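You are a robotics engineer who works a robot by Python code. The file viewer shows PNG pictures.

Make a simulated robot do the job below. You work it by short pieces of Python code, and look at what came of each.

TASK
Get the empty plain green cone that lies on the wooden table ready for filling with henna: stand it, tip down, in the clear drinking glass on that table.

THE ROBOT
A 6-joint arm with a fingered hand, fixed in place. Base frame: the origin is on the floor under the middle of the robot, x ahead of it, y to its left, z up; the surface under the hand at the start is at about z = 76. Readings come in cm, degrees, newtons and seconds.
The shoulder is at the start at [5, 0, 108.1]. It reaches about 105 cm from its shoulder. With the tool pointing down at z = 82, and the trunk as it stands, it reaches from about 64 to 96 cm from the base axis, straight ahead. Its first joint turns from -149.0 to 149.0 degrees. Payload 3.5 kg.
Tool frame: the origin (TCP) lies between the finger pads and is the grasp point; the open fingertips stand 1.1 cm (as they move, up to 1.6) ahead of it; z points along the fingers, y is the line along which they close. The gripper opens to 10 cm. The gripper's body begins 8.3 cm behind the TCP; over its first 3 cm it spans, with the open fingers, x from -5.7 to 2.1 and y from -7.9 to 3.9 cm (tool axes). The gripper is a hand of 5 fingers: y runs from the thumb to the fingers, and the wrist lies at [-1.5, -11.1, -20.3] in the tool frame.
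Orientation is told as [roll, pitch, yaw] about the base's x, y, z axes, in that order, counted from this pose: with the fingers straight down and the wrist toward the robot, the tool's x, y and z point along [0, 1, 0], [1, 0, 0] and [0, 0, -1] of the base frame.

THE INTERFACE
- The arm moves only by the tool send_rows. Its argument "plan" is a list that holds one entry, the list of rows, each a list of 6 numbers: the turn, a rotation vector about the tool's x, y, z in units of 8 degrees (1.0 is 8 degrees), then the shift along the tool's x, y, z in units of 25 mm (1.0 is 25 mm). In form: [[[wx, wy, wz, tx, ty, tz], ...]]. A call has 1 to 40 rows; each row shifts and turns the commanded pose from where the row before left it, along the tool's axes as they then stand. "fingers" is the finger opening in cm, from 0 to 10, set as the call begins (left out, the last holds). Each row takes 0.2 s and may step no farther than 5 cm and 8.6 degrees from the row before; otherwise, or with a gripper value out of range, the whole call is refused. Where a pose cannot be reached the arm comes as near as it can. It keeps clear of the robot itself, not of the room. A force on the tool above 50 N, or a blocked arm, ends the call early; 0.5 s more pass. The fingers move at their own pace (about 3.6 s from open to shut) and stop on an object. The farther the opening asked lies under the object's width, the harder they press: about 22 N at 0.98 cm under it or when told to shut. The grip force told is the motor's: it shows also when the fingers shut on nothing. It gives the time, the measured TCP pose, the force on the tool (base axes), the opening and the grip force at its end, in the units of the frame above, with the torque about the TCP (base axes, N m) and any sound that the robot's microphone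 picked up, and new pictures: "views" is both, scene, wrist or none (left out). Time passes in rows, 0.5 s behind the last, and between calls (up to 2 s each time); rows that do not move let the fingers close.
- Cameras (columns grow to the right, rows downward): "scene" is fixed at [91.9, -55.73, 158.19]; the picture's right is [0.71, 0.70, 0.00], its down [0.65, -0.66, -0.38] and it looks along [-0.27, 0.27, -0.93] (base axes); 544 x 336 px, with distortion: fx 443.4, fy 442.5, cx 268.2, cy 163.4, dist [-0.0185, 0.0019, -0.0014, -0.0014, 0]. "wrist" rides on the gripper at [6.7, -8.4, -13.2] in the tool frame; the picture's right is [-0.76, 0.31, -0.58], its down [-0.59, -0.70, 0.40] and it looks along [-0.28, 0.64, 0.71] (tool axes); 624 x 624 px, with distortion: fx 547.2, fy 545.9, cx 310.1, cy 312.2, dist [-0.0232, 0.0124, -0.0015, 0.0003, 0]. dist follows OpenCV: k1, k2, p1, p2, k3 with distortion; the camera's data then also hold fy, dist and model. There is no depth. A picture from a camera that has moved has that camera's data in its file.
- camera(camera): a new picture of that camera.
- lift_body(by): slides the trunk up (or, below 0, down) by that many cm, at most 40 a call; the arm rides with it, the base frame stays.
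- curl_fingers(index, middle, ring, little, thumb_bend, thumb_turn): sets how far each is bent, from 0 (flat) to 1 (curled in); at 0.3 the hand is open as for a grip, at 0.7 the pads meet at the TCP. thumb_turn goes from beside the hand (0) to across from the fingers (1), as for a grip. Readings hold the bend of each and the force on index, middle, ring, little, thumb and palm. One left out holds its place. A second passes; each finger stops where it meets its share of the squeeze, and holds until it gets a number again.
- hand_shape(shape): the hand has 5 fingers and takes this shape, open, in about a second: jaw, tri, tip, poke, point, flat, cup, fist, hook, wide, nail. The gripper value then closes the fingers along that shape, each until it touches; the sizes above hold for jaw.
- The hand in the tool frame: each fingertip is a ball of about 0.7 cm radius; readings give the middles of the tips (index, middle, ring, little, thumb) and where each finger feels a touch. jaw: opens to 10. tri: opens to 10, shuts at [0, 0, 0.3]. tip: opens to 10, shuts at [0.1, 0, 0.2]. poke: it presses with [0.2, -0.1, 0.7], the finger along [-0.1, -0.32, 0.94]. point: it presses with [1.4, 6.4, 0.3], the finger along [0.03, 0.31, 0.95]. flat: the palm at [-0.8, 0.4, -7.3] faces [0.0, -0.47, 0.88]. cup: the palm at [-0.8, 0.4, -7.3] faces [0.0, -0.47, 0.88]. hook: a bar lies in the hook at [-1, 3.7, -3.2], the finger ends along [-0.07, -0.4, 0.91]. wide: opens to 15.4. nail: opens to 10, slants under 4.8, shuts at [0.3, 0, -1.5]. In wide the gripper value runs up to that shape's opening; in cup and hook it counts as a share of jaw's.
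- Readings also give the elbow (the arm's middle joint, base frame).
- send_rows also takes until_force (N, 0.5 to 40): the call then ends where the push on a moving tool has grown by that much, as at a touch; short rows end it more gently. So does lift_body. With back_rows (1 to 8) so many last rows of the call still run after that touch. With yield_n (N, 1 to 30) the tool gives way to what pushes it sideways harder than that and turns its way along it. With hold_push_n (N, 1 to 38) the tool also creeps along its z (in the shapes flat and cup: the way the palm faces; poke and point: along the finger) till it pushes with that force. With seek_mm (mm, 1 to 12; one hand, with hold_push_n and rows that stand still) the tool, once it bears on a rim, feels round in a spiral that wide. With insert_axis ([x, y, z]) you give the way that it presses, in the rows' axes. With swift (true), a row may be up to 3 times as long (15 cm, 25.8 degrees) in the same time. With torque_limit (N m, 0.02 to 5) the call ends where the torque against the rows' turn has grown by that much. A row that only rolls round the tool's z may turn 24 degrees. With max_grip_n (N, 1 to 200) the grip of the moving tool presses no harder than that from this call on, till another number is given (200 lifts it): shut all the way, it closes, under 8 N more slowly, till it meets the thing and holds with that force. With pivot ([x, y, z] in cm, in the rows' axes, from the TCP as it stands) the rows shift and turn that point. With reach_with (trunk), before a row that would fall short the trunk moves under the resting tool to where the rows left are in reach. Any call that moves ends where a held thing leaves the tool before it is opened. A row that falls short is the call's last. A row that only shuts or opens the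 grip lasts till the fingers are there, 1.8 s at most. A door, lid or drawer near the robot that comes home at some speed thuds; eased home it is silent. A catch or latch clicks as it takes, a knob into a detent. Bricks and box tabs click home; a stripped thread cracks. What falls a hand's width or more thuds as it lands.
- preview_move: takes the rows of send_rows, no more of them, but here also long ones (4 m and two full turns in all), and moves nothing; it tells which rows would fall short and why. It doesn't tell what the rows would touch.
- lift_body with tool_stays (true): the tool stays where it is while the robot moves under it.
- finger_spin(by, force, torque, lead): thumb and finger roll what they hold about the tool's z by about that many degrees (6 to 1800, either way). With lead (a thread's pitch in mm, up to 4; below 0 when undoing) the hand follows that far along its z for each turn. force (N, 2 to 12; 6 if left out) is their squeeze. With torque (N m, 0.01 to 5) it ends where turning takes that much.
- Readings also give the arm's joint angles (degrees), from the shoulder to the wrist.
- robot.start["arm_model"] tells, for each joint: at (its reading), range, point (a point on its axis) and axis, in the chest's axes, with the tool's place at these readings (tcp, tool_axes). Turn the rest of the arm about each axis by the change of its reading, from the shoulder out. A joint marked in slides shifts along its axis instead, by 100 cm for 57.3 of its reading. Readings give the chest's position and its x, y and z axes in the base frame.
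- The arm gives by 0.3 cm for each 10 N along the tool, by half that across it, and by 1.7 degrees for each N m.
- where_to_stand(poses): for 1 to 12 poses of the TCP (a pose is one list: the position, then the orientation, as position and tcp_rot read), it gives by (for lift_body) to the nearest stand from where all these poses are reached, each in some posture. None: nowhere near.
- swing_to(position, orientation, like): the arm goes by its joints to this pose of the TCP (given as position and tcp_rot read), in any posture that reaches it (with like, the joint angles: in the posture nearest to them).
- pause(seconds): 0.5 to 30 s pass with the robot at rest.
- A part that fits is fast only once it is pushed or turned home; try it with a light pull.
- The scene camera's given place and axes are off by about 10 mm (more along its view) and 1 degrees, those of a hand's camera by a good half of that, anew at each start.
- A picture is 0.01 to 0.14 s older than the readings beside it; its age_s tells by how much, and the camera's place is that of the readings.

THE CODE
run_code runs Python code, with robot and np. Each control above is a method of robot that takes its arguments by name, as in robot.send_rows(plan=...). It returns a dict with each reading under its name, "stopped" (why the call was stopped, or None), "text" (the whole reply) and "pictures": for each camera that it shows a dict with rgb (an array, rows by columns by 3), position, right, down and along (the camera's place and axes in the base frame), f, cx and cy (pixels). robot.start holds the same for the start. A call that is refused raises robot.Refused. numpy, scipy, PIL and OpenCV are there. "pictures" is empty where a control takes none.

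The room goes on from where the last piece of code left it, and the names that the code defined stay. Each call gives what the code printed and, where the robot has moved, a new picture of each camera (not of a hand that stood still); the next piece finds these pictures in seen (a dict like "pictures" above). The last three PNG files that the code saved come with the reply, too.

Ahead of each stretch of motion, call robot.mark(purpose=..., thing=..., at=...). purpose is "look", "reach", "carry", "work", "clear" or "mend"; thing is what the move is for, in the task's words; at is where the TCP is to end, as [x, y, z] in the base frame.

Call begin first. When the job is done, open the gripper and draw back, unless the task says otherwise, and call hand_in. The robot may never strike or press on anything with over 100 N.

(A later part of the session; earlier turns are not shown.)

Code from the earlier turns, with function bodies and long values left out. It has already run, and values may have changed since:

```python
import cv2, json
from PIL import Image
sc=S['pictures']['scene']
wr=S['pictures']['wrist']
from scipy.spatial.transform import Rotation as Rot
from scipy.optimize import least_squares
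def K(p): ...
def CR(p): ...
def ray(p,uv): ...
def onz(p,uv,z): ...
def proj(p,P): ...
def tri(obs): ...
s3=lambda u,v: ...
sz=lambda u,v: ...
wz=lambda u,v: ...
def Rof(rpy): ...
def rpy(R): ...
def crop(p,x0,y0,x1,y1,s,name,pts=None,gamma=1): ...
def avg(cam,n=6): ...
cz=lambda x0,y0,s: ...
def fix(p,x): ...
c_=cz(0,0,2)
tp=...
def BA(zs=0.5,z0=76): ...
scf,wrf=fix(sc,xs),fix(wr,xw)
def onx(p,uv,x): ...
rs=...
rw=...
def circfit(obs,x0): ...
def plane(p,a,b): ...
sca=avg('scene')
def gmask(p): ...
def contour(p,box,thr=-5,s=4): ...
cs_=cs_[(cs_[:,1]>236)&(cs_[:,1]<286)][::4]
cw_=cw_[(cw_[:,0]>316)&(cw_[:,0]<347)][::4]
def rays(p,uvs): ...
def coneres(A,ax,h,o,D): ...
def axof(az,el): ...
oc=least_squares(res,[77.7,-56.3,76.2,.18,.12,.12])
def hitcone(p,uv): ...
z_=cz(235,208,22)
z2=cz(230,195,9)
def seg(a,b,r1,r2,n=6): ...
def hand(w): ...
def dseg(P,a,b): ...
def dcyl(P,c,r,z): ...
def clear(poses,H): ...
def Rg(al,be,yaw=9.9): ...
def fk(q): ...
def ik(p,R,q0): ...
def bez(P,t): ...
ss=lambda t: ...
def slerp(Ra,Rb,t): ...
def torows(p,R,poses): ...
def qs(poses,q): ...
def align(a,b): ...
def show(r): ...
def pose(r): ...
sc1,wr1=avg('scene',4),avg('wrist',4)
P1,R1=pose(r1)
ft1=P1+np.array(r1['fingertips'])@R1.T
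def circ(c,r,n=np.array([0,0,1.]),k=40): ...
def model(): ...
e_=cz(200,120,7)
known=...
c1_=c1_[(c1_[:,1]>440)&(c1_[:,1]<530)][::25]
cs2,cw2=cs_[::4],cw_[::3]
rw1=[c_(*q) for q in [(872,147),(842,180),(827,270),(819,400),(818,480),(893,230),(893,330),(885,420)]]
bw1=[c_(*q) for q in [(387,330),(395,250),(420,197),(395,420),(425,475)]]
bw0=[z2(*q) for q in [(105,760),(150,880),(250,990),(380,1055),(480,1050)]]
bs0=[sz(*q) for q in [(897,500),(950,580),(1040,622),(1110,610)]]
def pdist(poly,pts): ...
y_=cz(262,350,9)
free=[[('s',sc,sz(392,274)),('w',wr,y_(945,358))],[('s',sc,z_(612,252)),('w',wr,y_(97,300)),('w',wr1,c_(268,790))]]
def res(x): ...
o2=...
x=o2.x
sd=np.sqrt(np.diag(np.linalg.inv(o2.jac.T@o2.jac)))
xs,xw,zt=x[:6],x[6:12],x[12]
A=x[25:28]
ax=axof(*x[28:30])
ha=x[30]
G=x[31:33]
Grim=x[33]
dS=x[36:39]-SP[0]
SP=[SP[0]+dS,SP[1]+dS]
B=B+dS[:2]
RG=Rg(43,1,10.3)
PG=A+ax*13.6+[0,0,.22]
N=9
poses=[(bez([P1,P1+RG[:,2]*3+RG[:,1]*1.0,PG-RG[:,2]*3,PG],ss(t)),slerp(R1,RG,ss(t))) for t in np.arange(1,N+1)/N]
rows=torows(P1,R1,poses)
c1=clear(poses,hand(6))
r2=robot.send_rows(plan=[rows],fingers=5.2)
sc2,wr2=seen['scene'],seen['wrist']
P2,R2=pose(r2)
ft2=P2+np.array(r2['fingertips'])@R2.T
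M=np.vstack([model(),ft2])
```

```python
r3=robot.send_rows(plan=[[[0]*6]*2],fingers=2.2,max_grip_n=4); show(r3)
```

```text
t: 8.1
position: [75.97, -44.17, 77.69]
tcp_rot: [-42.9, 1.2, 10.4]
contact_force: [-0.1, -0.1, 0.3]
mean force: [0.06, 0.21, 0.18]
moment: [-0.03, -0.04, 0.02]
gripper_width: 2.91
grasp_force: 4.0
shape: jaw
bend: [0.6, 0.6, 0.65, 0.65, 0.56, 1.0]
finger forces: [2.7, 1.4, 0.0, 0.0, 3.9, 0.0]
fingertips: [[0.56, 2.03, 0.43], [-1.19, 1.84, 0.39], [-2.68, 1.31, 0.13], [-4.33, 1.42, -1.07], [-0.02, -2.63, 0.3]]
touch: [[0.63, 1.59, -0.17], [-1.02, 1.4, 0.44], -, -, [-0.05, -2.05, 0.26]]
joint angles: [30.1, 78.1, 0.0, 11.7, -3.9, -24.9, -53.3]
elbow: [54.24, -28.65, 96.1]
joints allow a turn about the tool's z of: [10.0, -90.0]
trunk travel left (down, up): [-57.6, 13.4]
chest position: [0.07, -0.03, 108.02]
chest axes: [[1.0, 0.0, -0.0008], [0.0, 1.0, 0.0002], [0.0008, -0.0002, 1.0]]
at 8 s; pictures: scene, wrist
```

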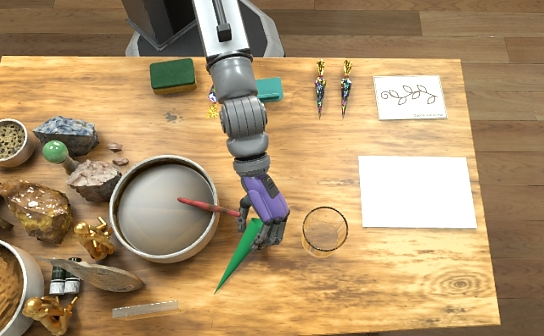

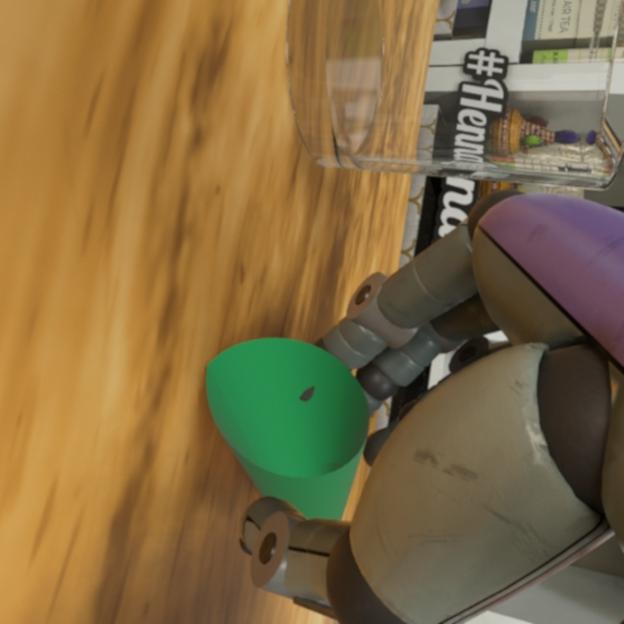

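```python
sc3,wr3=seen['scene'],seen['wrist']; P3,R3=pose(r3); Gfl=zt+1.2
a=contour(sc3,(205,210,280,300)); a=a[(a[:,1]>252)&(a[:,1]<286)][::8]
b=contour(wr3,(195,325,385,530),thr=8); b=b[((b[:,1]>455)&(b[:,1]<490)&(b[:,0]<280))|((b[:,1]>462)&(b[:,1]<510)&(b[:,0]>335))][::16]
ob=[rays(fix(sc3,xs),a),rays(fix(wr3,xw),b)]
f=least_squares(lambda x:np.concatenate([coneres(x[:3],axof(x[3],x[4]),ha,o,D) for o,D in ob]+[(x[:3]-A)*.5]),np.r_[A,x[28:30]])
A3=f.x[:3];ax3=axof(*f.x[3:]);print(A3,np.degrees(f.x[3:]),f.fun.std())
At=R3.T@(A3-P3);axt=R3.T@ax3;print('in tool',At,axt)
tip3=onz(fix(sc,xs),sz(187,917),zt+.05); stip=(tip3-A)@ax; print('tip s',stip)
def held(w=3):
    H=hand(w); H['thumb'][:,1]-=.4
    H['cone']=np.array([np.r_[At+axt*s,s*np.tan(ha)] for s in np.linspace(.6,16,24)]); return H
def Rplace(yaw,lean):
    az=np.arctan2(-ax3[0],ax3[1]); return Rot.from_euler('z',yaw,degrees=True).as_matrix()@align(ax3,axof(az,np.radians(90-lean)))@R3
RP=Rplace(-35,15); tipt=At+axt*stip
PH=np.r_[G,Grim+1.5]-RP@tipt; PF=np.r_[G,Gfl]-RP@tipt; print(PH,PF,rpy(RP))
u=np.array([.984,.18,0]);v=np.array([-.18,.984,0]);w=np.array([0,0,1.])
from scipy.interpolate import CubicSpline
N=22
W=np.array([P3,P3+.3*u+2.2*v+3.5*w,P3+.9*u+4.2*v+9*w,P3+2.8*u+6.5*v+16*w,PH+[-5.5,-2.6,1.0],PH])
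d=np.r_[0,np.cumsum(np.linalg.norm(np.diff(W,axis=0),axis=1))];d/=d[-1];cs=CubicSpline(d,W,bc_type='natural');print(d)
path=lambda s:(cs(s),slerp(R3,RP,ss((s-.2)/.8)*.6+.4*np.clip((s-.2)/.8,0,1)**1.3))
poses=[path(ss(t)) for t in np.arange(1,N+1)/N]
rows=torows(P3,R3,poses); fine=[path(s) for s in np.linspace(.01,1,100)]
H=held(); print(clear(fine,H)); print(clear(fine,{'cone':H['cone']}))
print(np.array([np.r_[p,p+R@tipt] for p,R in poses])[1::2]); print(qs(poses,np.array(r3['joint angles']))[::3])
print(clear([(PF,RP)],hand(5.5)))
print(robot.preview_move(plan=[rows])['text'])
```

```text
[ 78.58 -57.58  75.98] [12.19  7.38] 0.026055219784757055
in tool [-8.85  0.18 10.55] [ 0.64 -0.03 -0.77]
tip s 0.8292095558399598
[ 86.52 -32.16  99.11] [ 86.52 -32.16  89.65] [ 24.75   2.12 -22.38]
[0.   0.13 0.32 0.56 0.8  1.  ]
22 rows; max deg 8.3 max cm 2.37
{'spat': (1.9, 'cone', 29), 'glass': (1.21, 'cone', 99), 'bowl': (3.44, 'thumb', 0), 'table': (0.27, 'cone', 0)}
{'spat': (1.9, 'cone', 29), 'glass': (1.21, 'cone', 99), 'bowl': (4.72, 'cone', 0), 'table': (0.27, 'cone', 0)}
[[ 75.95 -43.75  78.29  78.39 -56.36  76.69]
 [ 75.89 -42.64  79.97  78.33 -55.25  78.37]
 [ 75.87 -41.29  82.66  78.31 -53.9   81.06]
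 [ 76.05 -40.05  86.17  78.14 -52.6   83.79]
 [ 76.62 -38.65  89.92  77.78 -50.71  85.36]
 [ 77.63 -37.18  93.96  77.65 -47.82  86.59]
 [ 79.12 -35.89  98.07  78.23 -44.24  88.22]
 [ 81.32 -34.61 100.22  79.95 -40.57  88.81]
 [ 83.87 -33.38 100.07  82.33 -37.58  87.93]
 [ 85.8  -32.49  99.4   84.23 -35.78  86.98]
 [ 86.52 -32.16  99.11  84.94 -35.19  86.63]]
[[ 29.97  78.11  -0.    11.75  -4.42 -24.9  -52.69]
 [ 28.94  79.75  -0.    11.09  -6.01 -26.62 -50.7 ]
 [ 27.51  83.49  -0.    10.26  -7.16 -30.85 -48.22]
 [ 27.46  89.91  -0.    10.82  -0.66 -42.49 -40.85]
 [ 28.93  96.27   0.    12.85  10.03 -56.45 -26.97]
 [ 29.98  98.86   0.    15.15  19.72 -64.12 -12.69]
 [ 29.28  97.54   0.    16.72  24.91 -64.36  -4.47]
 [ 28.7   96.78  -0.    17.31  26.16 -63.76  -2.2 ]]
{'spat': (12.51, 'palm', 0), 'glass': (2.29, 'ring', 0), 'bowl': (17.78, 'palm', 0), 'table': (11.45, 'ring', 0)}
every row is in reach
fingertips at the last pose, as now bent (base frame): [[88.5, -32.3, 99.2], [87.8, -33.7, 98.5], [86.7, -34.9, 98.1], [86.1, -36.8, 98.5], [84.0, -31.1, 99.2]]
at 8 s; pictures: scene, wrist
```

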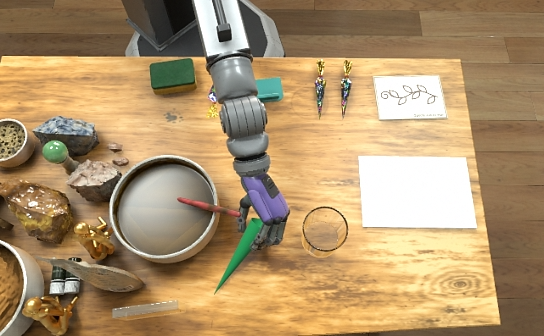

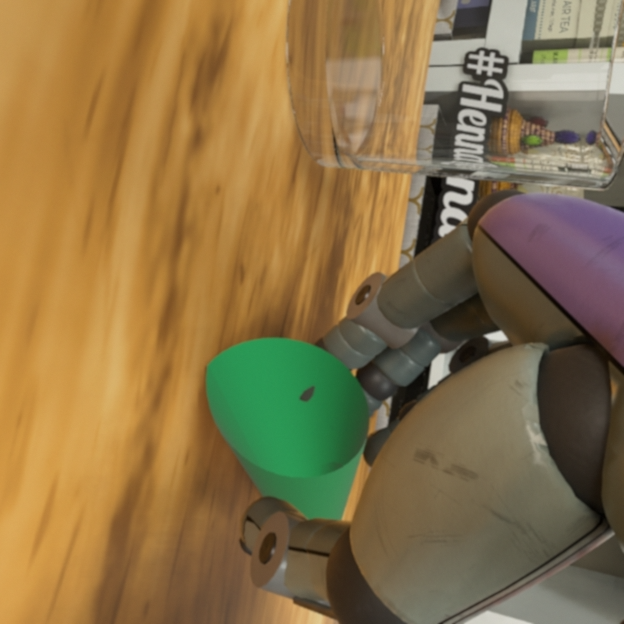

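```python
N=24
poses=[path(ss(t)) for t in np.arange(1,N+1)/N]; rows=torows(P3,R3,poses)
robot.mark(purpose='carry',thing='empty plain green cone',at=[round(float(v),1) for v in PF])
r4=robot.send_rows(plan=[rows]); show(r4)
sc4,wr4=avg('scene',3),avg('wrist',3); P4,R4=pose(r4)
def model2(P,R): 
    a=P+R@At;d=R@axt
    return np.vstack([circ(np.r_[G,Grim],3.9),circ(np.r_[G,Gfl],3.3),[np.r_[G,Gfl]],circ(a+d*15.9,15.9*np.tan(ha),d),[a+d*stip]])
M=model2(P4,R4)
crop(sc4,250,130,410,290,7,'a.png',proj(fix(sc4,xs),M),.8); crop(wr4,0,0,624,624,2,'b.png',proj(fix(wr4,xw),M))
```

```text
24 rows; max deg 7.62 max cm 2.17
t: 13.4
position: [86.45, -32.2, 99.37]
tcp_rot: [24.9, 2.1, -22.3]
contact_force: [0.4, 0.0, 0.8]
moment: [0.03, 0.01, 0.0]
gripper_width: 2.9
grasp_force: 4.1
shape: jaw
bend: [0.61, 0.6, 0.65, 0.66, 0.57, 1.0]
finger forces: [2.4, 1.3, 0.0, 0.0, 3.8, 0.0]
fingertips: [[0.6, 1.92, 0.42], [-1.19, 1.84, 0.39], [-2.68, 1.31, 0.13], [-4.33, 1.42, -1.07], [-0.12, -2.59, 0.27]]
touch: [[0.5, 1.45, -0.17], [-1.02, 1.34, 0.45], -, -, [-0.11, -2.02, 0.19]]
joint angles: [28.8, 97.0, 0.0, 17.2, 26.3, -63.9, -2.3]
elbow: [64.42, -32.77, 116.36]
joints allow a turn about the tool's z of: [50.0, -30.0]
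trunk travel left (down, up): [-57.6, 13.4]
chest position: [0.17, -0.11, 108.03]
chest axes: [[1.0, 0.0, -0.0011], [0.0, 1.0, 0.0002], [0.0011, -0.0002, 1.0]]
at 13 s; pictures: scene, wrist, a.png, b.png
```

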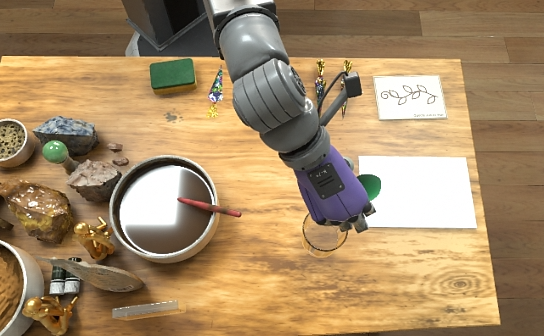

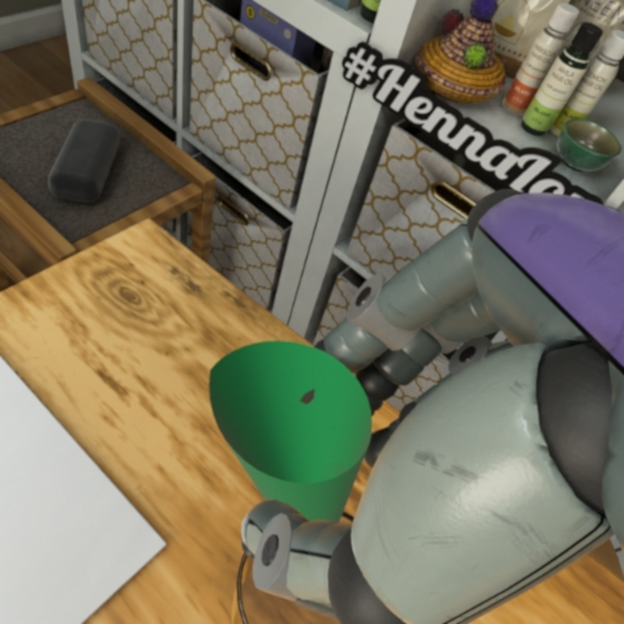

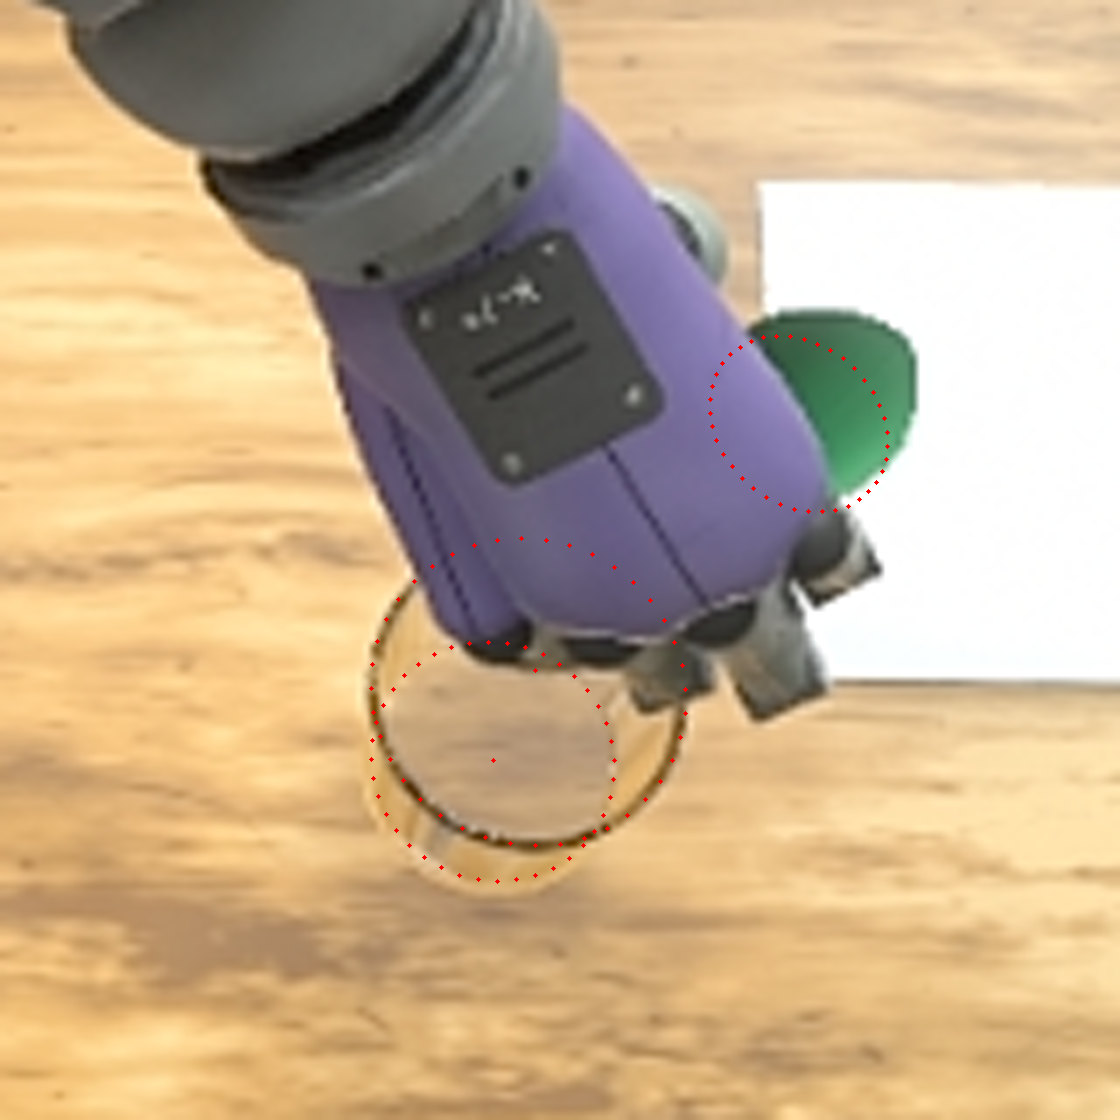

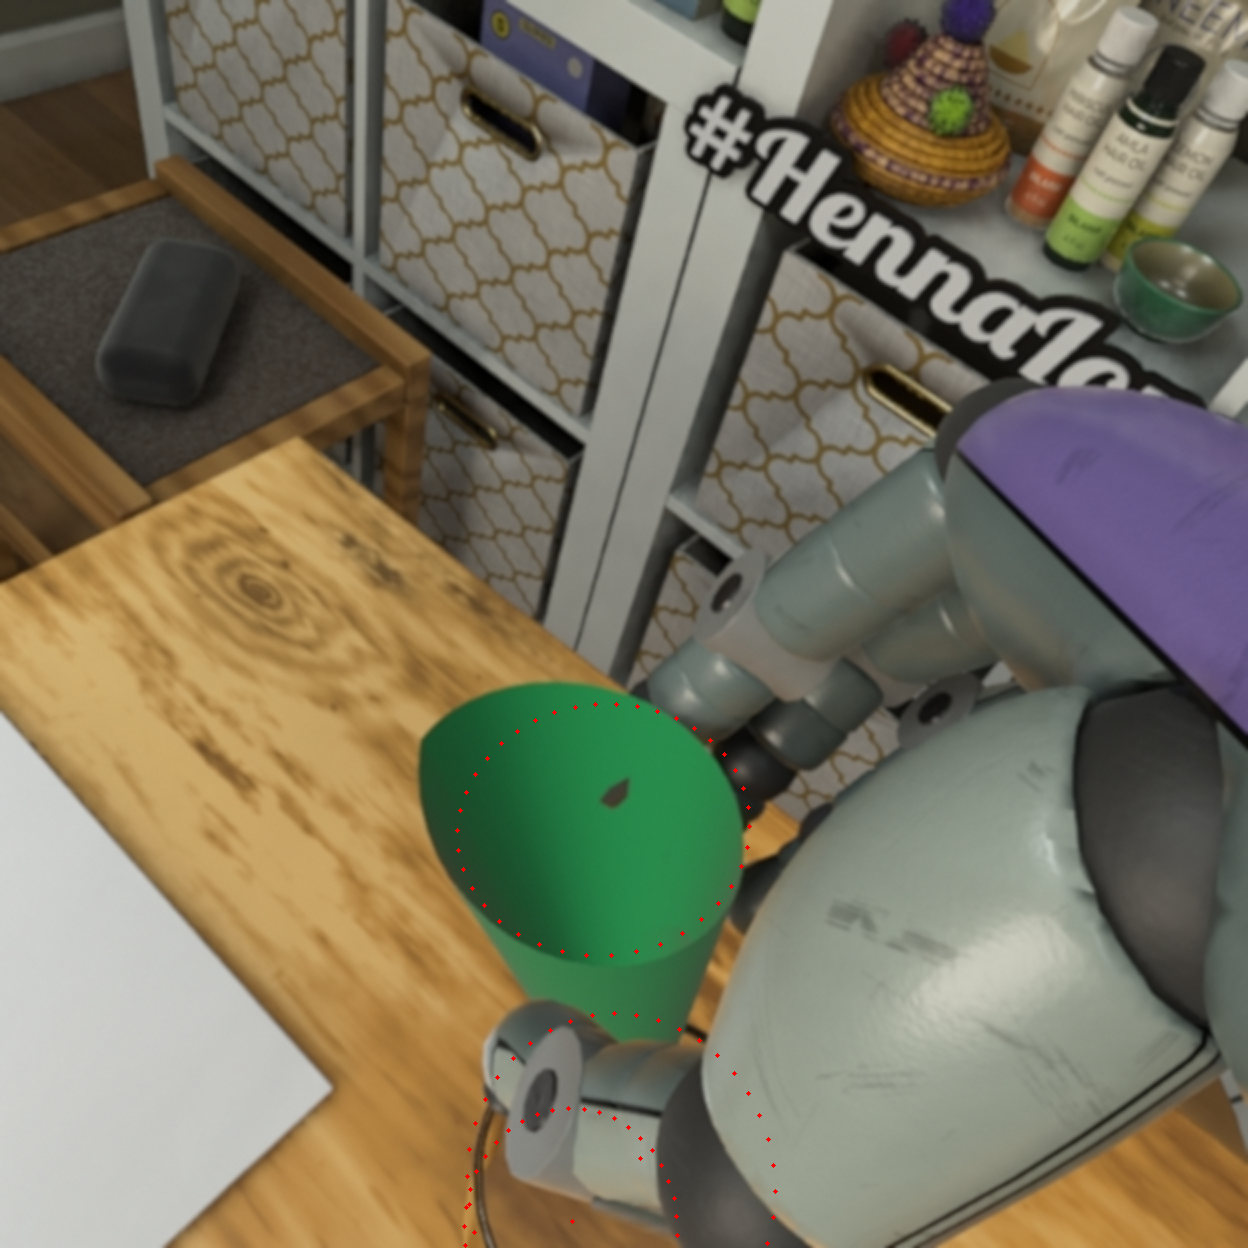

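```python
def gedge(p,rowsr,xr,side):
    im=p['rgb'].astype(float); g=(im[...,1]-im[...,0]); pts=[]
    for y in rowsr:
        l=g[y,xr[0]:xr[1]]; idx=np.where(l>12)[0]
        i=idx[0] if side<0 else idx[-1]
        seg_=l[i-5:i+6]; d=np.abs(np.diff(seg_)); d=np.clip(d-d.max()*.25,0,None)
        pts.append([xr[0]+i-5+.5+(d*np.arange(10)).sum()/d.sum(),y])
    return np.array(pts)
def inhand(p,P,R):
    L=gedge(p,range(460,492,2),(215,330),-1); Rr=gedge(p,range(472,508,2),(300,385),1)
    a=np.polyfit(L[:,1],L[:,0],1);b=np.polyfit(Rr[:,1],Rr[:,0],1); y=(b[1]-a[1])/(a[0]-b[0]); print('apex px',np.polyval(a,y).round(1),y.round(1),'model',proj(fix(p,xw),P+R@At))
    o,D=rays(fix(p,xw),np.vstack([L,Rr])); o=R.T@(o-P);D=D@R
    c0=At+axt*13.6
    def un(x):
        d=axt+np.array([.77,0,.64])*x[2]+np.array([0,1,0])*x[3];d/=np.linalg.norm(d); c=c0+np.array([.77,0,.64])*x[0]+np.array([0,1,0])*x[1]; return c-d*13.6,d
    f=least_squares(lambda x:np.r_[coneres(*un(x),ha,o,D)/.08,x[:2]/.08,x[2:]/.06],np.zeros(4)); print(f.x[:2],np.degrees(f.x[2:]),un(f.x)); return un(f.x)
i3=inhand(wr3,P3,R3); i4=inhand(wr4,P4,R4)
for a_t,d_t in [(At,axt),i3,i4]: print(P4+R4@(a_t+d_t*stip),R4@d_t)
w4=fix(wr4,xw)
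for uv in [(490,1110),(479,1170),(487,1240),(697,1032)]:
    X=onz(w4,c_(*uv),Grim); print(X,np.linalg.norm(X[:2]-G))
ov=np.hstack([wr3['rgb'][320:540,190:390],wr4['rgb'][320:540,190:390]]); Image.fromarray(cv2.resize(ov,None,fx=4,fy=4,interpolation=cv2.INTER_CUBIC)).save('a.png')
```

```text
apex px 320.7 582.5 model [[318.82 586.53]]
[-0.01 -0.01] [ 0.24 -0.74] (array([-8.89,  0.35, 10.51]), array([ 0.64, -0.05, -0.77]))
apex px 316.9 577.7 model [[320.21 584.05]]
[ 0.03 -0.11] [-0.39 -1.97] (array([-8.74,  0.54, 10.61]), array([ 0.63, -0.07, -0.77]))
[ 84.89 -35.2   86.88] [0.1  0.24 0.97]
[ 85.01 -35.31  86.89] [0.09 0.24 0.97]
[ 85.24 -35.22  86.86] [0.06 0.24 0.97]
[ 86.42 -31.83  85.13] 3.6661575186467443
[ 85.03 -31.58  85.13] 3.6122581926807045
[ 83.51 -31.79  85.13] 3.6884205274906416
[ 88.34 -37.42  85.13] 4.0624446131234055
at 13 s; pictures: a.png
```

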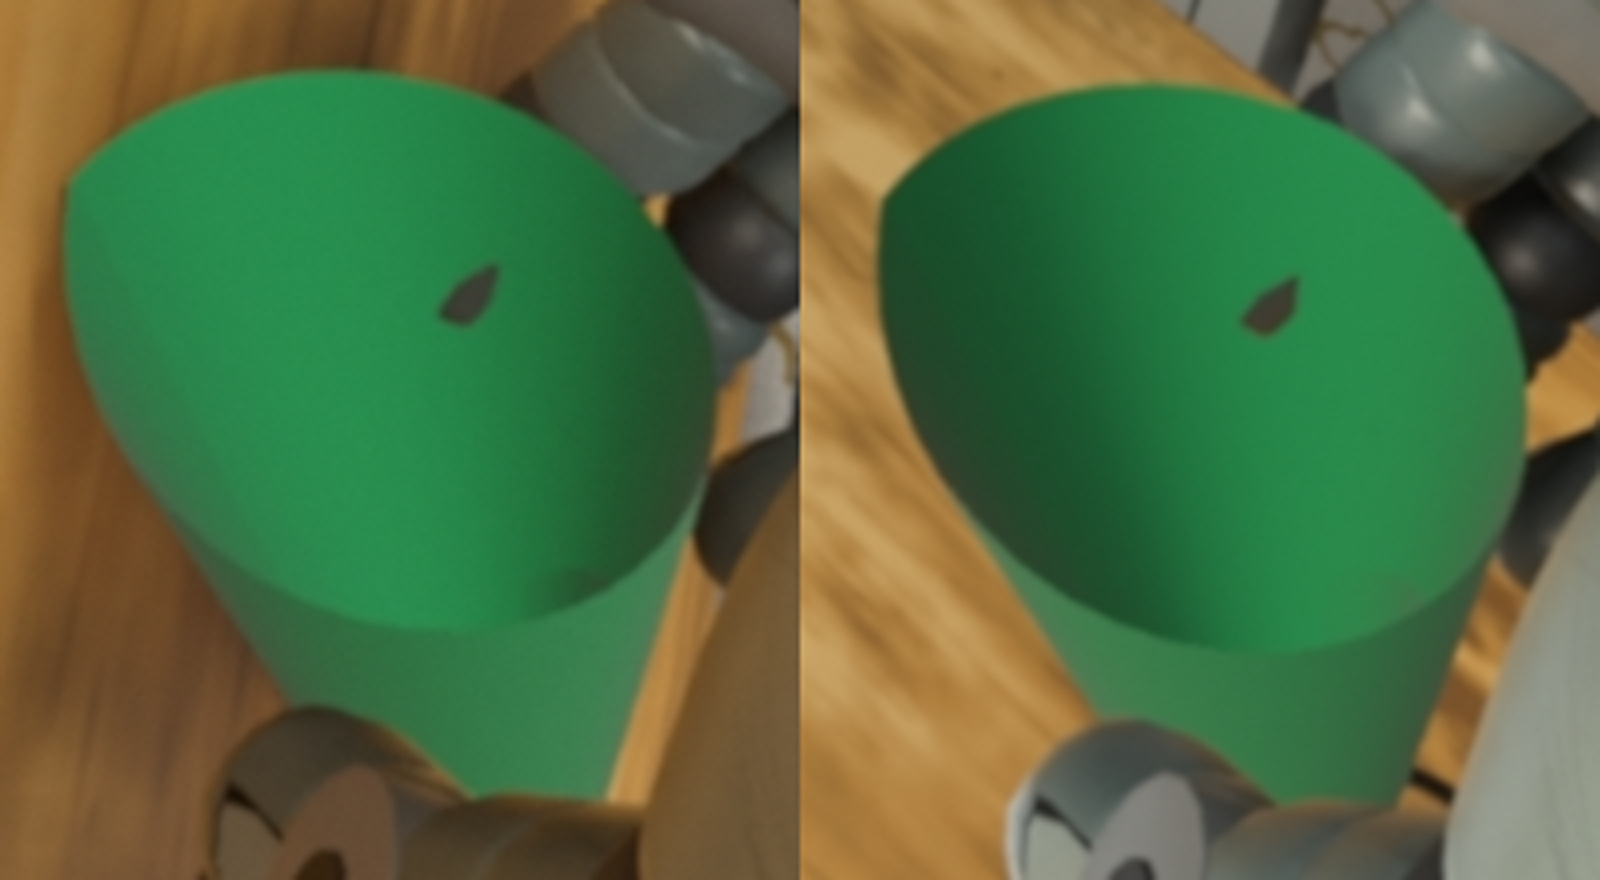

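```python
At4=(i4[0]*2+At)/3; axt4=(i4[1]*2+axt)/3; axt4/=np.linalg.norm(axt4); tipt=At4+axt4*stip
G2=G+[0,-.12]
P5=np.r_[G2,Gfl+.8]-R4@tipt
N=9; poses=[(P4+(P5-P4)*ss(t),R4) for t in np.arange(1,N+1)/N]; rows=torows(P4,R4,poses)
robot.mark(purpose='carry',thing='empty plain green cone',at=[round(float(v),1) for v in P5-[0,0,.8]])
r5=robot.send_rows(plan=[rows]); show(r5)
sc5,wr5=avg('scene',3),avg('wrist',3); P5,R5=pose(r5); At,axt=At4,axt4; print('tip',P5+R5@tipt)
M=model2(P5,R5)
crop(sc5,285,180,375,270,12,'a.png',proj(fix(sc5,xs),M),.8); crop(wr5,0,0,624,624,2,'b.png',proj(fix(wr5,xw),M))
```

```text
9 rows; max deg 0.0 max cm 1.48
t: 15.6
position: [86.16, -32.3, 90.4]
tcp_rot: [24.9, 2.1, -22.3]
contact_force: [0.7, -0.2, -0.4]
moment: [-0.02, 0.02, -0.03]
gripper_width: 2.7
grasp_force: 4.3
shape: jaw
bend: [0.59, 0.6, 0.65, 0.66, 0.56, 1.0]
finger forces: [2.5, 1.3, 0.0, 0.0, 3.9, 0.0]
fingertips: [[0.62, 2.05, 0.45], [-1.19, 1.84, 0.39], [-2.68, 1.31, 0.13], [-4.33, 1.42, -1.07], [0.03, -2.58, 0.31]]
touch: [[0.64, 1.51, -0.31], [-0.98, 1.29, 0.38], -, -, [-0.02, -1.99, 0.11]]
joint angles: [29.0, 90.4, 0.0, 16.9, 28.1, -58.2, -5.9]
elbow: [64.02, -32.72, 108.85]
joints allow a turn about the tool's z of: [60.0, -30.0]
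trunk travel left (down, up): [-57.6, 13.4]
chest position: [0.17, -0.11, 108.03]
chest axes: [[1.0, 0.0, -0.0011], [0.0, 1.0, 0.0002], [0.0011, -0.0002, 1.0]]
tip [ 84.84 -35.31  77.89]
at 16 s; pictures: scene, wrist, a.png, b.png
```

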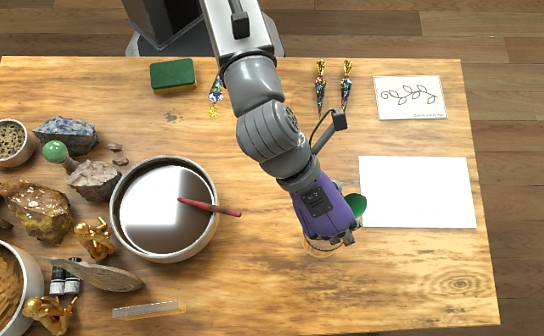

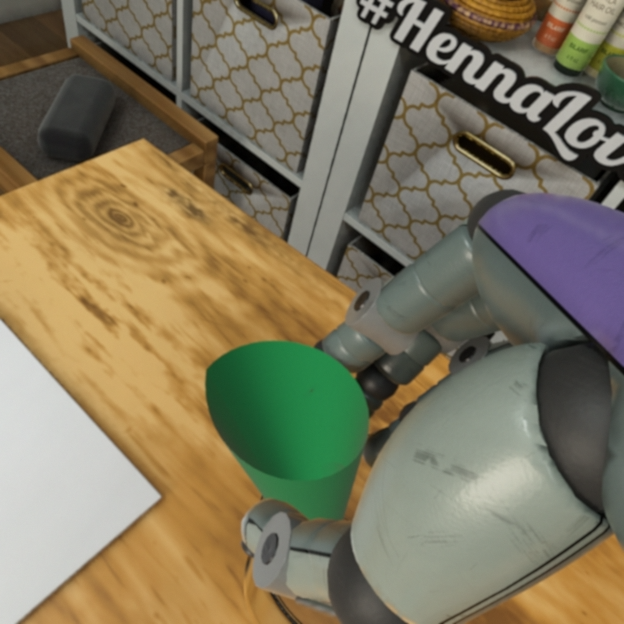

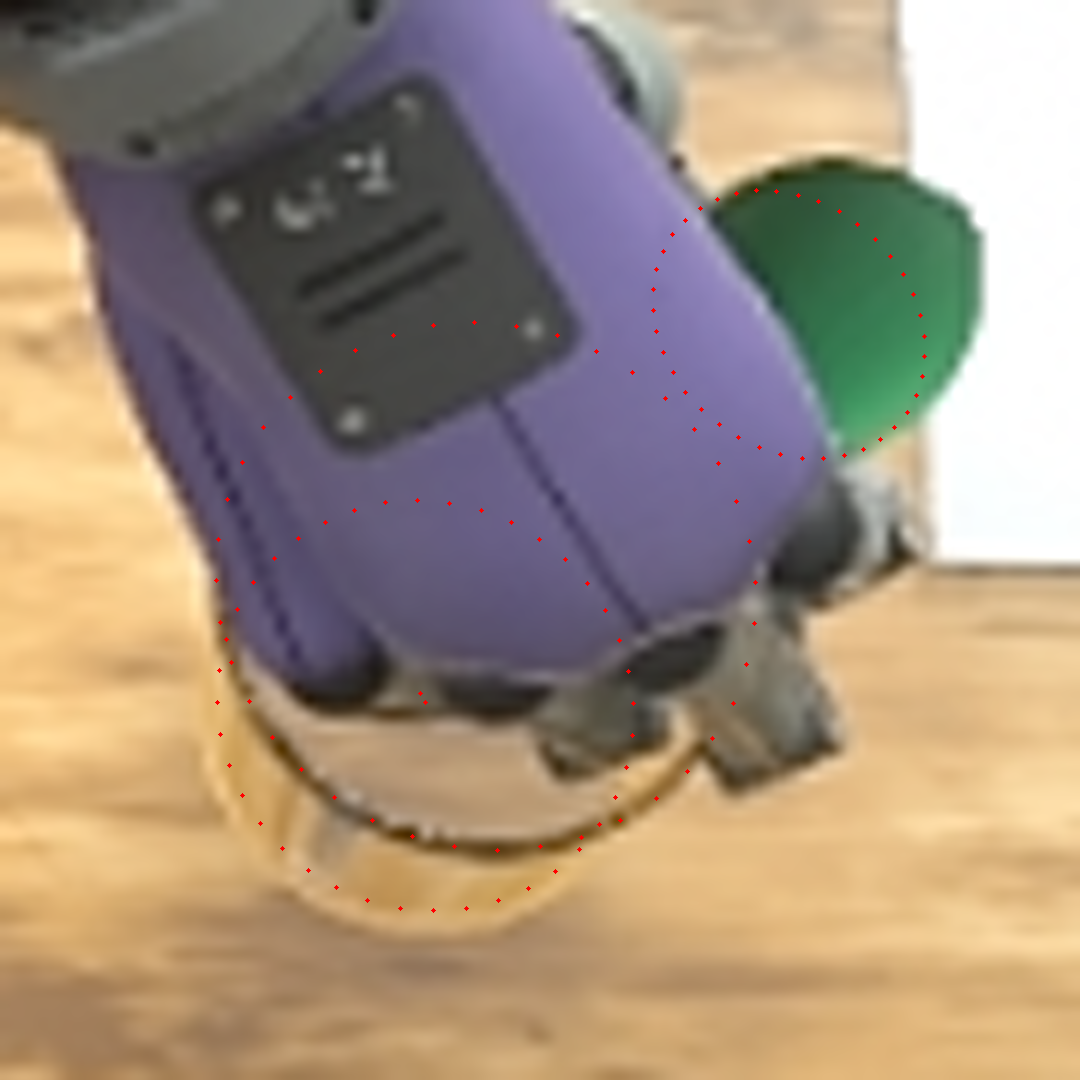

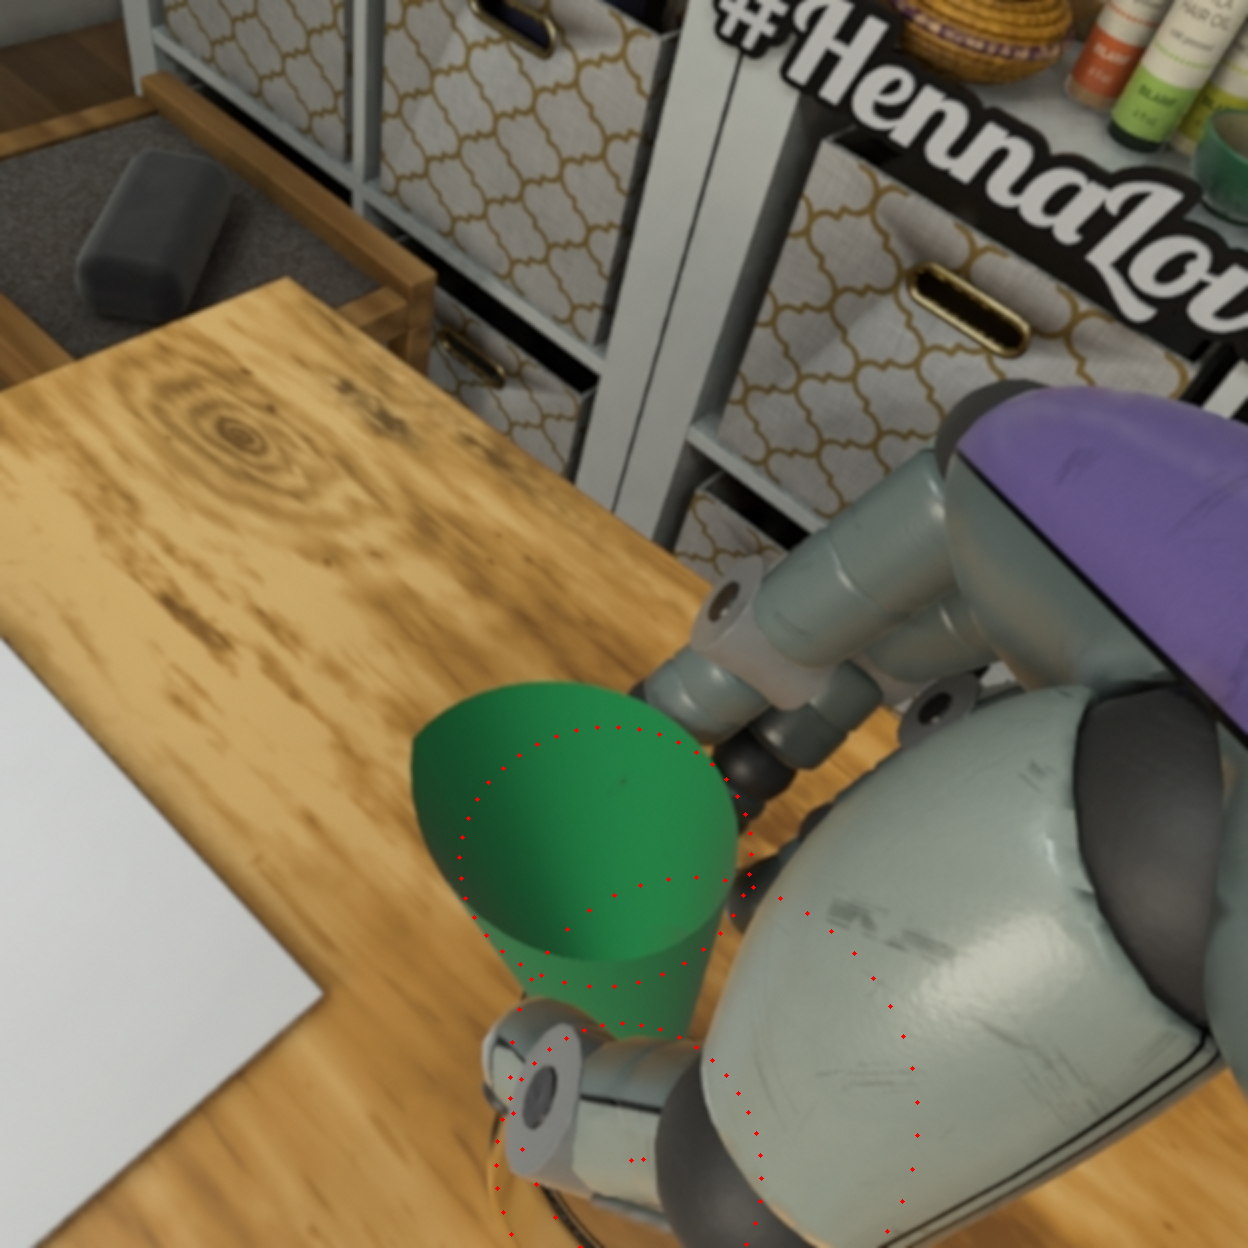

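```python
i5=inhand(wr5,P5,R5); print(P5+R5@(i5[0]+i5[1]*stip),R5@i5[1])
poses=[(P5+np.array([0,0,-.12*k]),R5) for k in range(1,10)]; rows=torows(P5,R5,poses)
r6=robot.send_rows(plan=[rows],until_force=1.5); show(r6)
P6,R6=pose(r6); wr6=avg('wrist',3); i6=inhand(wr6,P6,R6); print(P6+R6@(i6[0]+i6[1]*stip),R6@i6[1])
```

```text
apex px 324.3 580.4 model [[321.65 583.67]]
[0.13 0.09] [-0.    0.17] (array([-8.68,  0.47, 10.67]), array([ 0.64, -0.05, -0.77]))
[ 84.93 -35.22  77.86] [0.08 0.24 0.97]
9 rows; max deg 0.0 max cm 0.12
t: 17.7
position: [86.22, -32.3, 89.85]
tcp_rot: [24.9, 2.1, -22.3]
contact_force: [-0.5, -1.1, -0.1]
moment: [0.03, 0.01, 0.02]
gripper_width: 2.84
grasp_force: 3.4
shape: jaw
bend: [0.59, 0.61, 0.65, 0.66, 0.55, 1.0]
finger forces: [2.2, 1.6, 0.1, 0.0, 3.8, 0.0]
fingertips: [[0.62, 2.05, 0.45], [-1.1, 1.88, 0.31], [-2.68, 1.31, 0.13], [-4.33, 1.42, -1.07], [0.03, -2.58, 0.31]]
touch: [[0.58, 1.48, -0.33], [-0.98, 1.3, 0.44], -, -, [0.05, -1.99, 0.04]]
joint angles: [28.9, 89.9, 0.0, 16.8, 28.1, -57.7, -6.1]
elbow: [63.94, -32.65, 107.88]
joints allow a turn about the tool's z of: [60.0, -30.0]
trunk travel left (down, up): [-57.6, 13.4]
chest position: [0.18, -0.11, 108.03]
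chest axes: [[1.0, 0.0, -0.0011], [0.0, 1.0, 0.0002], [0.0011, -0.0002, 1.0]]
stopped in row 8: the force on the tool changed by as much as was asked; the commanded pose now lies on the row's line, as far along as the tool got
apex px 327.6 585.1 model [[325.11 579.94]]
[ 0.21 -0.06] [ 0.65 -0.93] (array([-8.72,  0.59, 10.61]), array([ 0.64, -0.07, -0.76]))
[ 85.06 -35.31  77.34] [0.06 0.26 0.96]
at 18 s; pictures: scene, wrist
```

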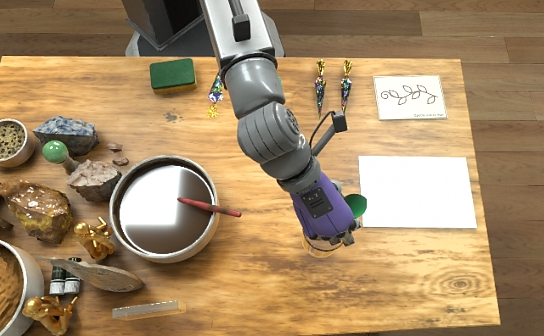

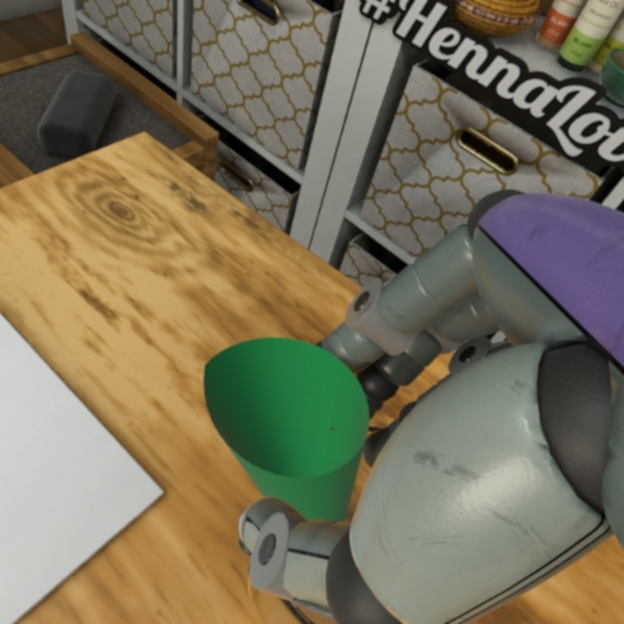

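```python
PE=P6-R6[:,2]*12+np.array([-5,0,2])
robot.mark(purpose='clear',thing='empty plain green cone',at=[round(float(v),1) for v in PE])
r7=robot.send_rows(plan=[[[0]*6]],fingers=6); show(r7)
```

```text
t: 19.2
position: [86.22, -32.29, 89.86]
tcp_rot: [24.9, 2.1, -22.3]
contact_force: [-1.1, 0.5, -0.5]
mean force: [0.12, -0.21, -0.22]
moment: [-0.02, 0.0, 0.01]
gripper_width: 5.98
grasp_force: 0.1
shape: jaw
bend: [0.46, 0.47, 0.46, 0.46, 0.45, 1.0]
finger forces: [0.1, 0.1, 0.0, 0.0, 0.0, 0.1]
fingertips: [[0.58, 3.68, 0.34], [-1.12, 3.71, 0.42], [-2.71, 3.72, 0.12], [-4.24, 3.75, -1.35], [0.01, -3.84, 0.28]]
joint angles: [28.9, 89.9, 0.0, 16.8, 28.1, -57.7, -6.1]
elbow: [63.94, -32.65, 107.88]
joints allow a turn about the tool's z of: [60.0, -30.0]
trunk travel left (down, up): [-57.6, 13.4]
chest position: [0.18, -0.11, 108.03]
chest axes: [[1.0, 0.0, -0.0011], [0.0, 1.0, 0.0002], [0.0011, -0.0002, 1.0]]
at 19 s; pictures: scene, wrist
```

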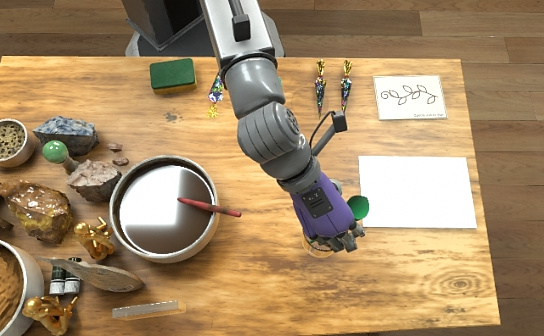

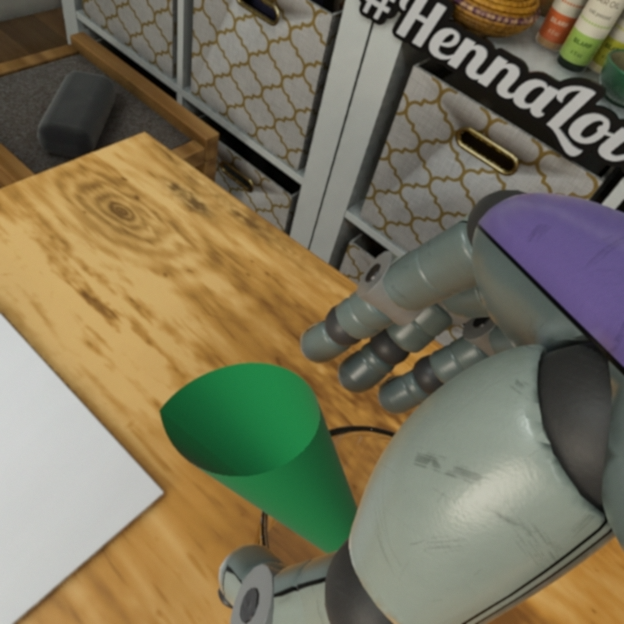

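```python
P7,R7=pose(r7); sc7,wr7=seen['scene'],seen['wrist']
PE=P7-R7[:,2]*12+np.array([-8,1,3])
N=10; poses=[(bez([P7,P7-R7[:,2]*7,P7-R7[:,2]*11+[-2,0,1],PE],ss(t)),R7) for t in np.arange(1,N+1)/N]; rows=torows(P7,R7,poses); print(clear(poses,hand(10)))
robot.mark(purpose='clear',thing='empty plain green cone',at=[round(float(v),1) for v in PE])
r8=robot.send_rows(plan=[rows],fingers=10); show(r8)
sc8,wr8=avg('scene',3),avg('wrist',3)
crop(sc8,285,180,385,270,12,'a.png')
```

```text
10 rows; max deg 0.0 max cm 2.57
{'spat': (12.79, 'palm', 0), 'glass': (3.36, 'ring', 0), 'bowl': (18.01, 'palm', 0), 'table': (12.1, 'ring', 0)}
t: 21.7
position: [76.8, -36.15, 103.6]
tcp_rot: [24.8, 2.0, -22.3]
contact_force: [0.0, -0.1, 0.4]
moment: [-0.01, -0.01, -0.04]
gripper_width: 9.98
grasp_force: 0.0
shape: jaw
bend: [0.3, 0.3, 0.3, 0.31, 0.28, 0.98]
finger forces: [0.1, 0.0, 0.0, 0.0, 0.0, 0.0]
fingertips: [[0.71, 5.47, 0.0], [-1.09, 5.68, 0.32], [-2.78, 5.76, 0.01], [-4.31, 5.27, -1.92], [-0.07, -5.81, 0.23]]
joint angles: [35.3, 101.0, 0.0, 14.1, 28.9, -70.4, -6.5]
elbow: [55.43, -35.27, 119.99]
joints allow a turn about the tool's z of: [90.0, -50.0]
trunk travel left (down, up): [-57.6, 13.4]
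chest position: [0.15, -0.12, 108.04]
chest axes: [[1.0, 0.0, -0.0008], [0.0, 1.0, 0.0003], [0.0008, -0.0003, 1.0]]
at 22 s; pictures: scene, wrist, a.png
```

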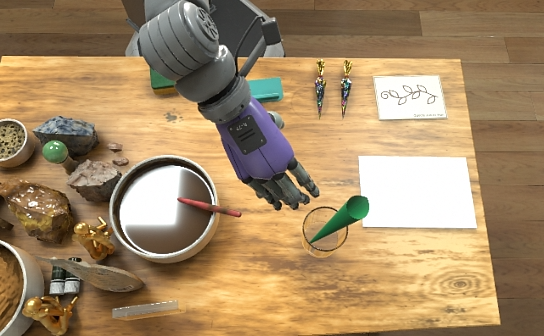

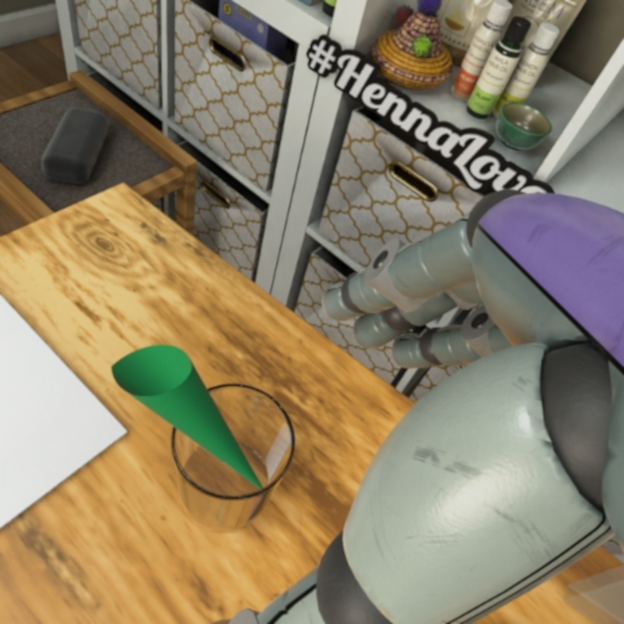

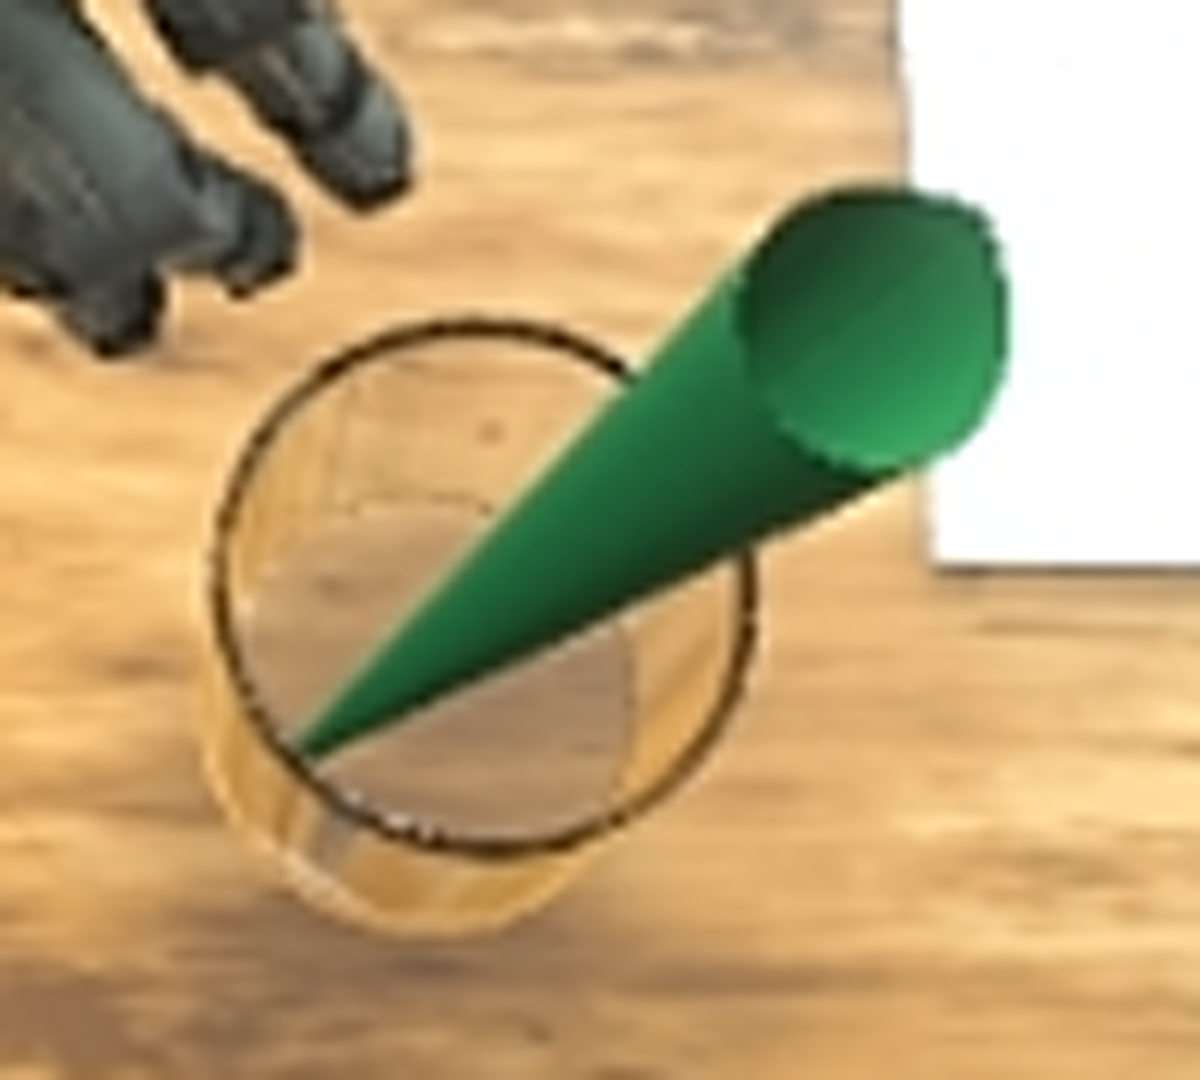

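```python
sc9,wr9=avg('scene',3),avg('wrist',3)
a=contour(sc9,(300,190,375,250),thr=0); a=a[(a[:,0]>316)&(a[:,0]<335)][::5]
b=contour(wr9,(105,335,275,495),thr=3); b=b[(b[:,1]>410)&(b[:,1]<470)][::10]
ob=[rays(fix(sc9,xs),a),rays(fix(wr9,xw),b)]
f=least_squares(lambda x:np.concatenate([coneres(x[:3],axof(x[3],x[4]),ha,o,D) for o,D in ob]),[84,-38.5,76.6,-.2,1.0])
d=axof(*f.x[3:]); tp_=f.x[:3]+d*stip; print('tip',tp_,'off centre',np.linalg.norm(tp_[:2]-G),'lean',90-np.degrees(f.x[4]))
m=lambda p:np.argwhere(gmask(p)[190:222,356:375]>8).mean(0); print('mouth px after release / now',m(sc7),m(sc9))
Image.fromarray(cv2.resize(np.vstack([sca['rgb'],sc9['rgb']]),None,fx=2,fy=2,interpolation=cv2.INTER_CUBIC)).save('a.png')
crop(wr9,95,325,315,545,5,'b.png')
```

```text
tip [ 84.07 -37.99  77.95] off centre 2.934971270226208 lean 32.94469321150022
mouth px after release / now [17.17  5.8 ] [17.13  5.8 ]
at 22 s; pictures: a.png, b.png
```

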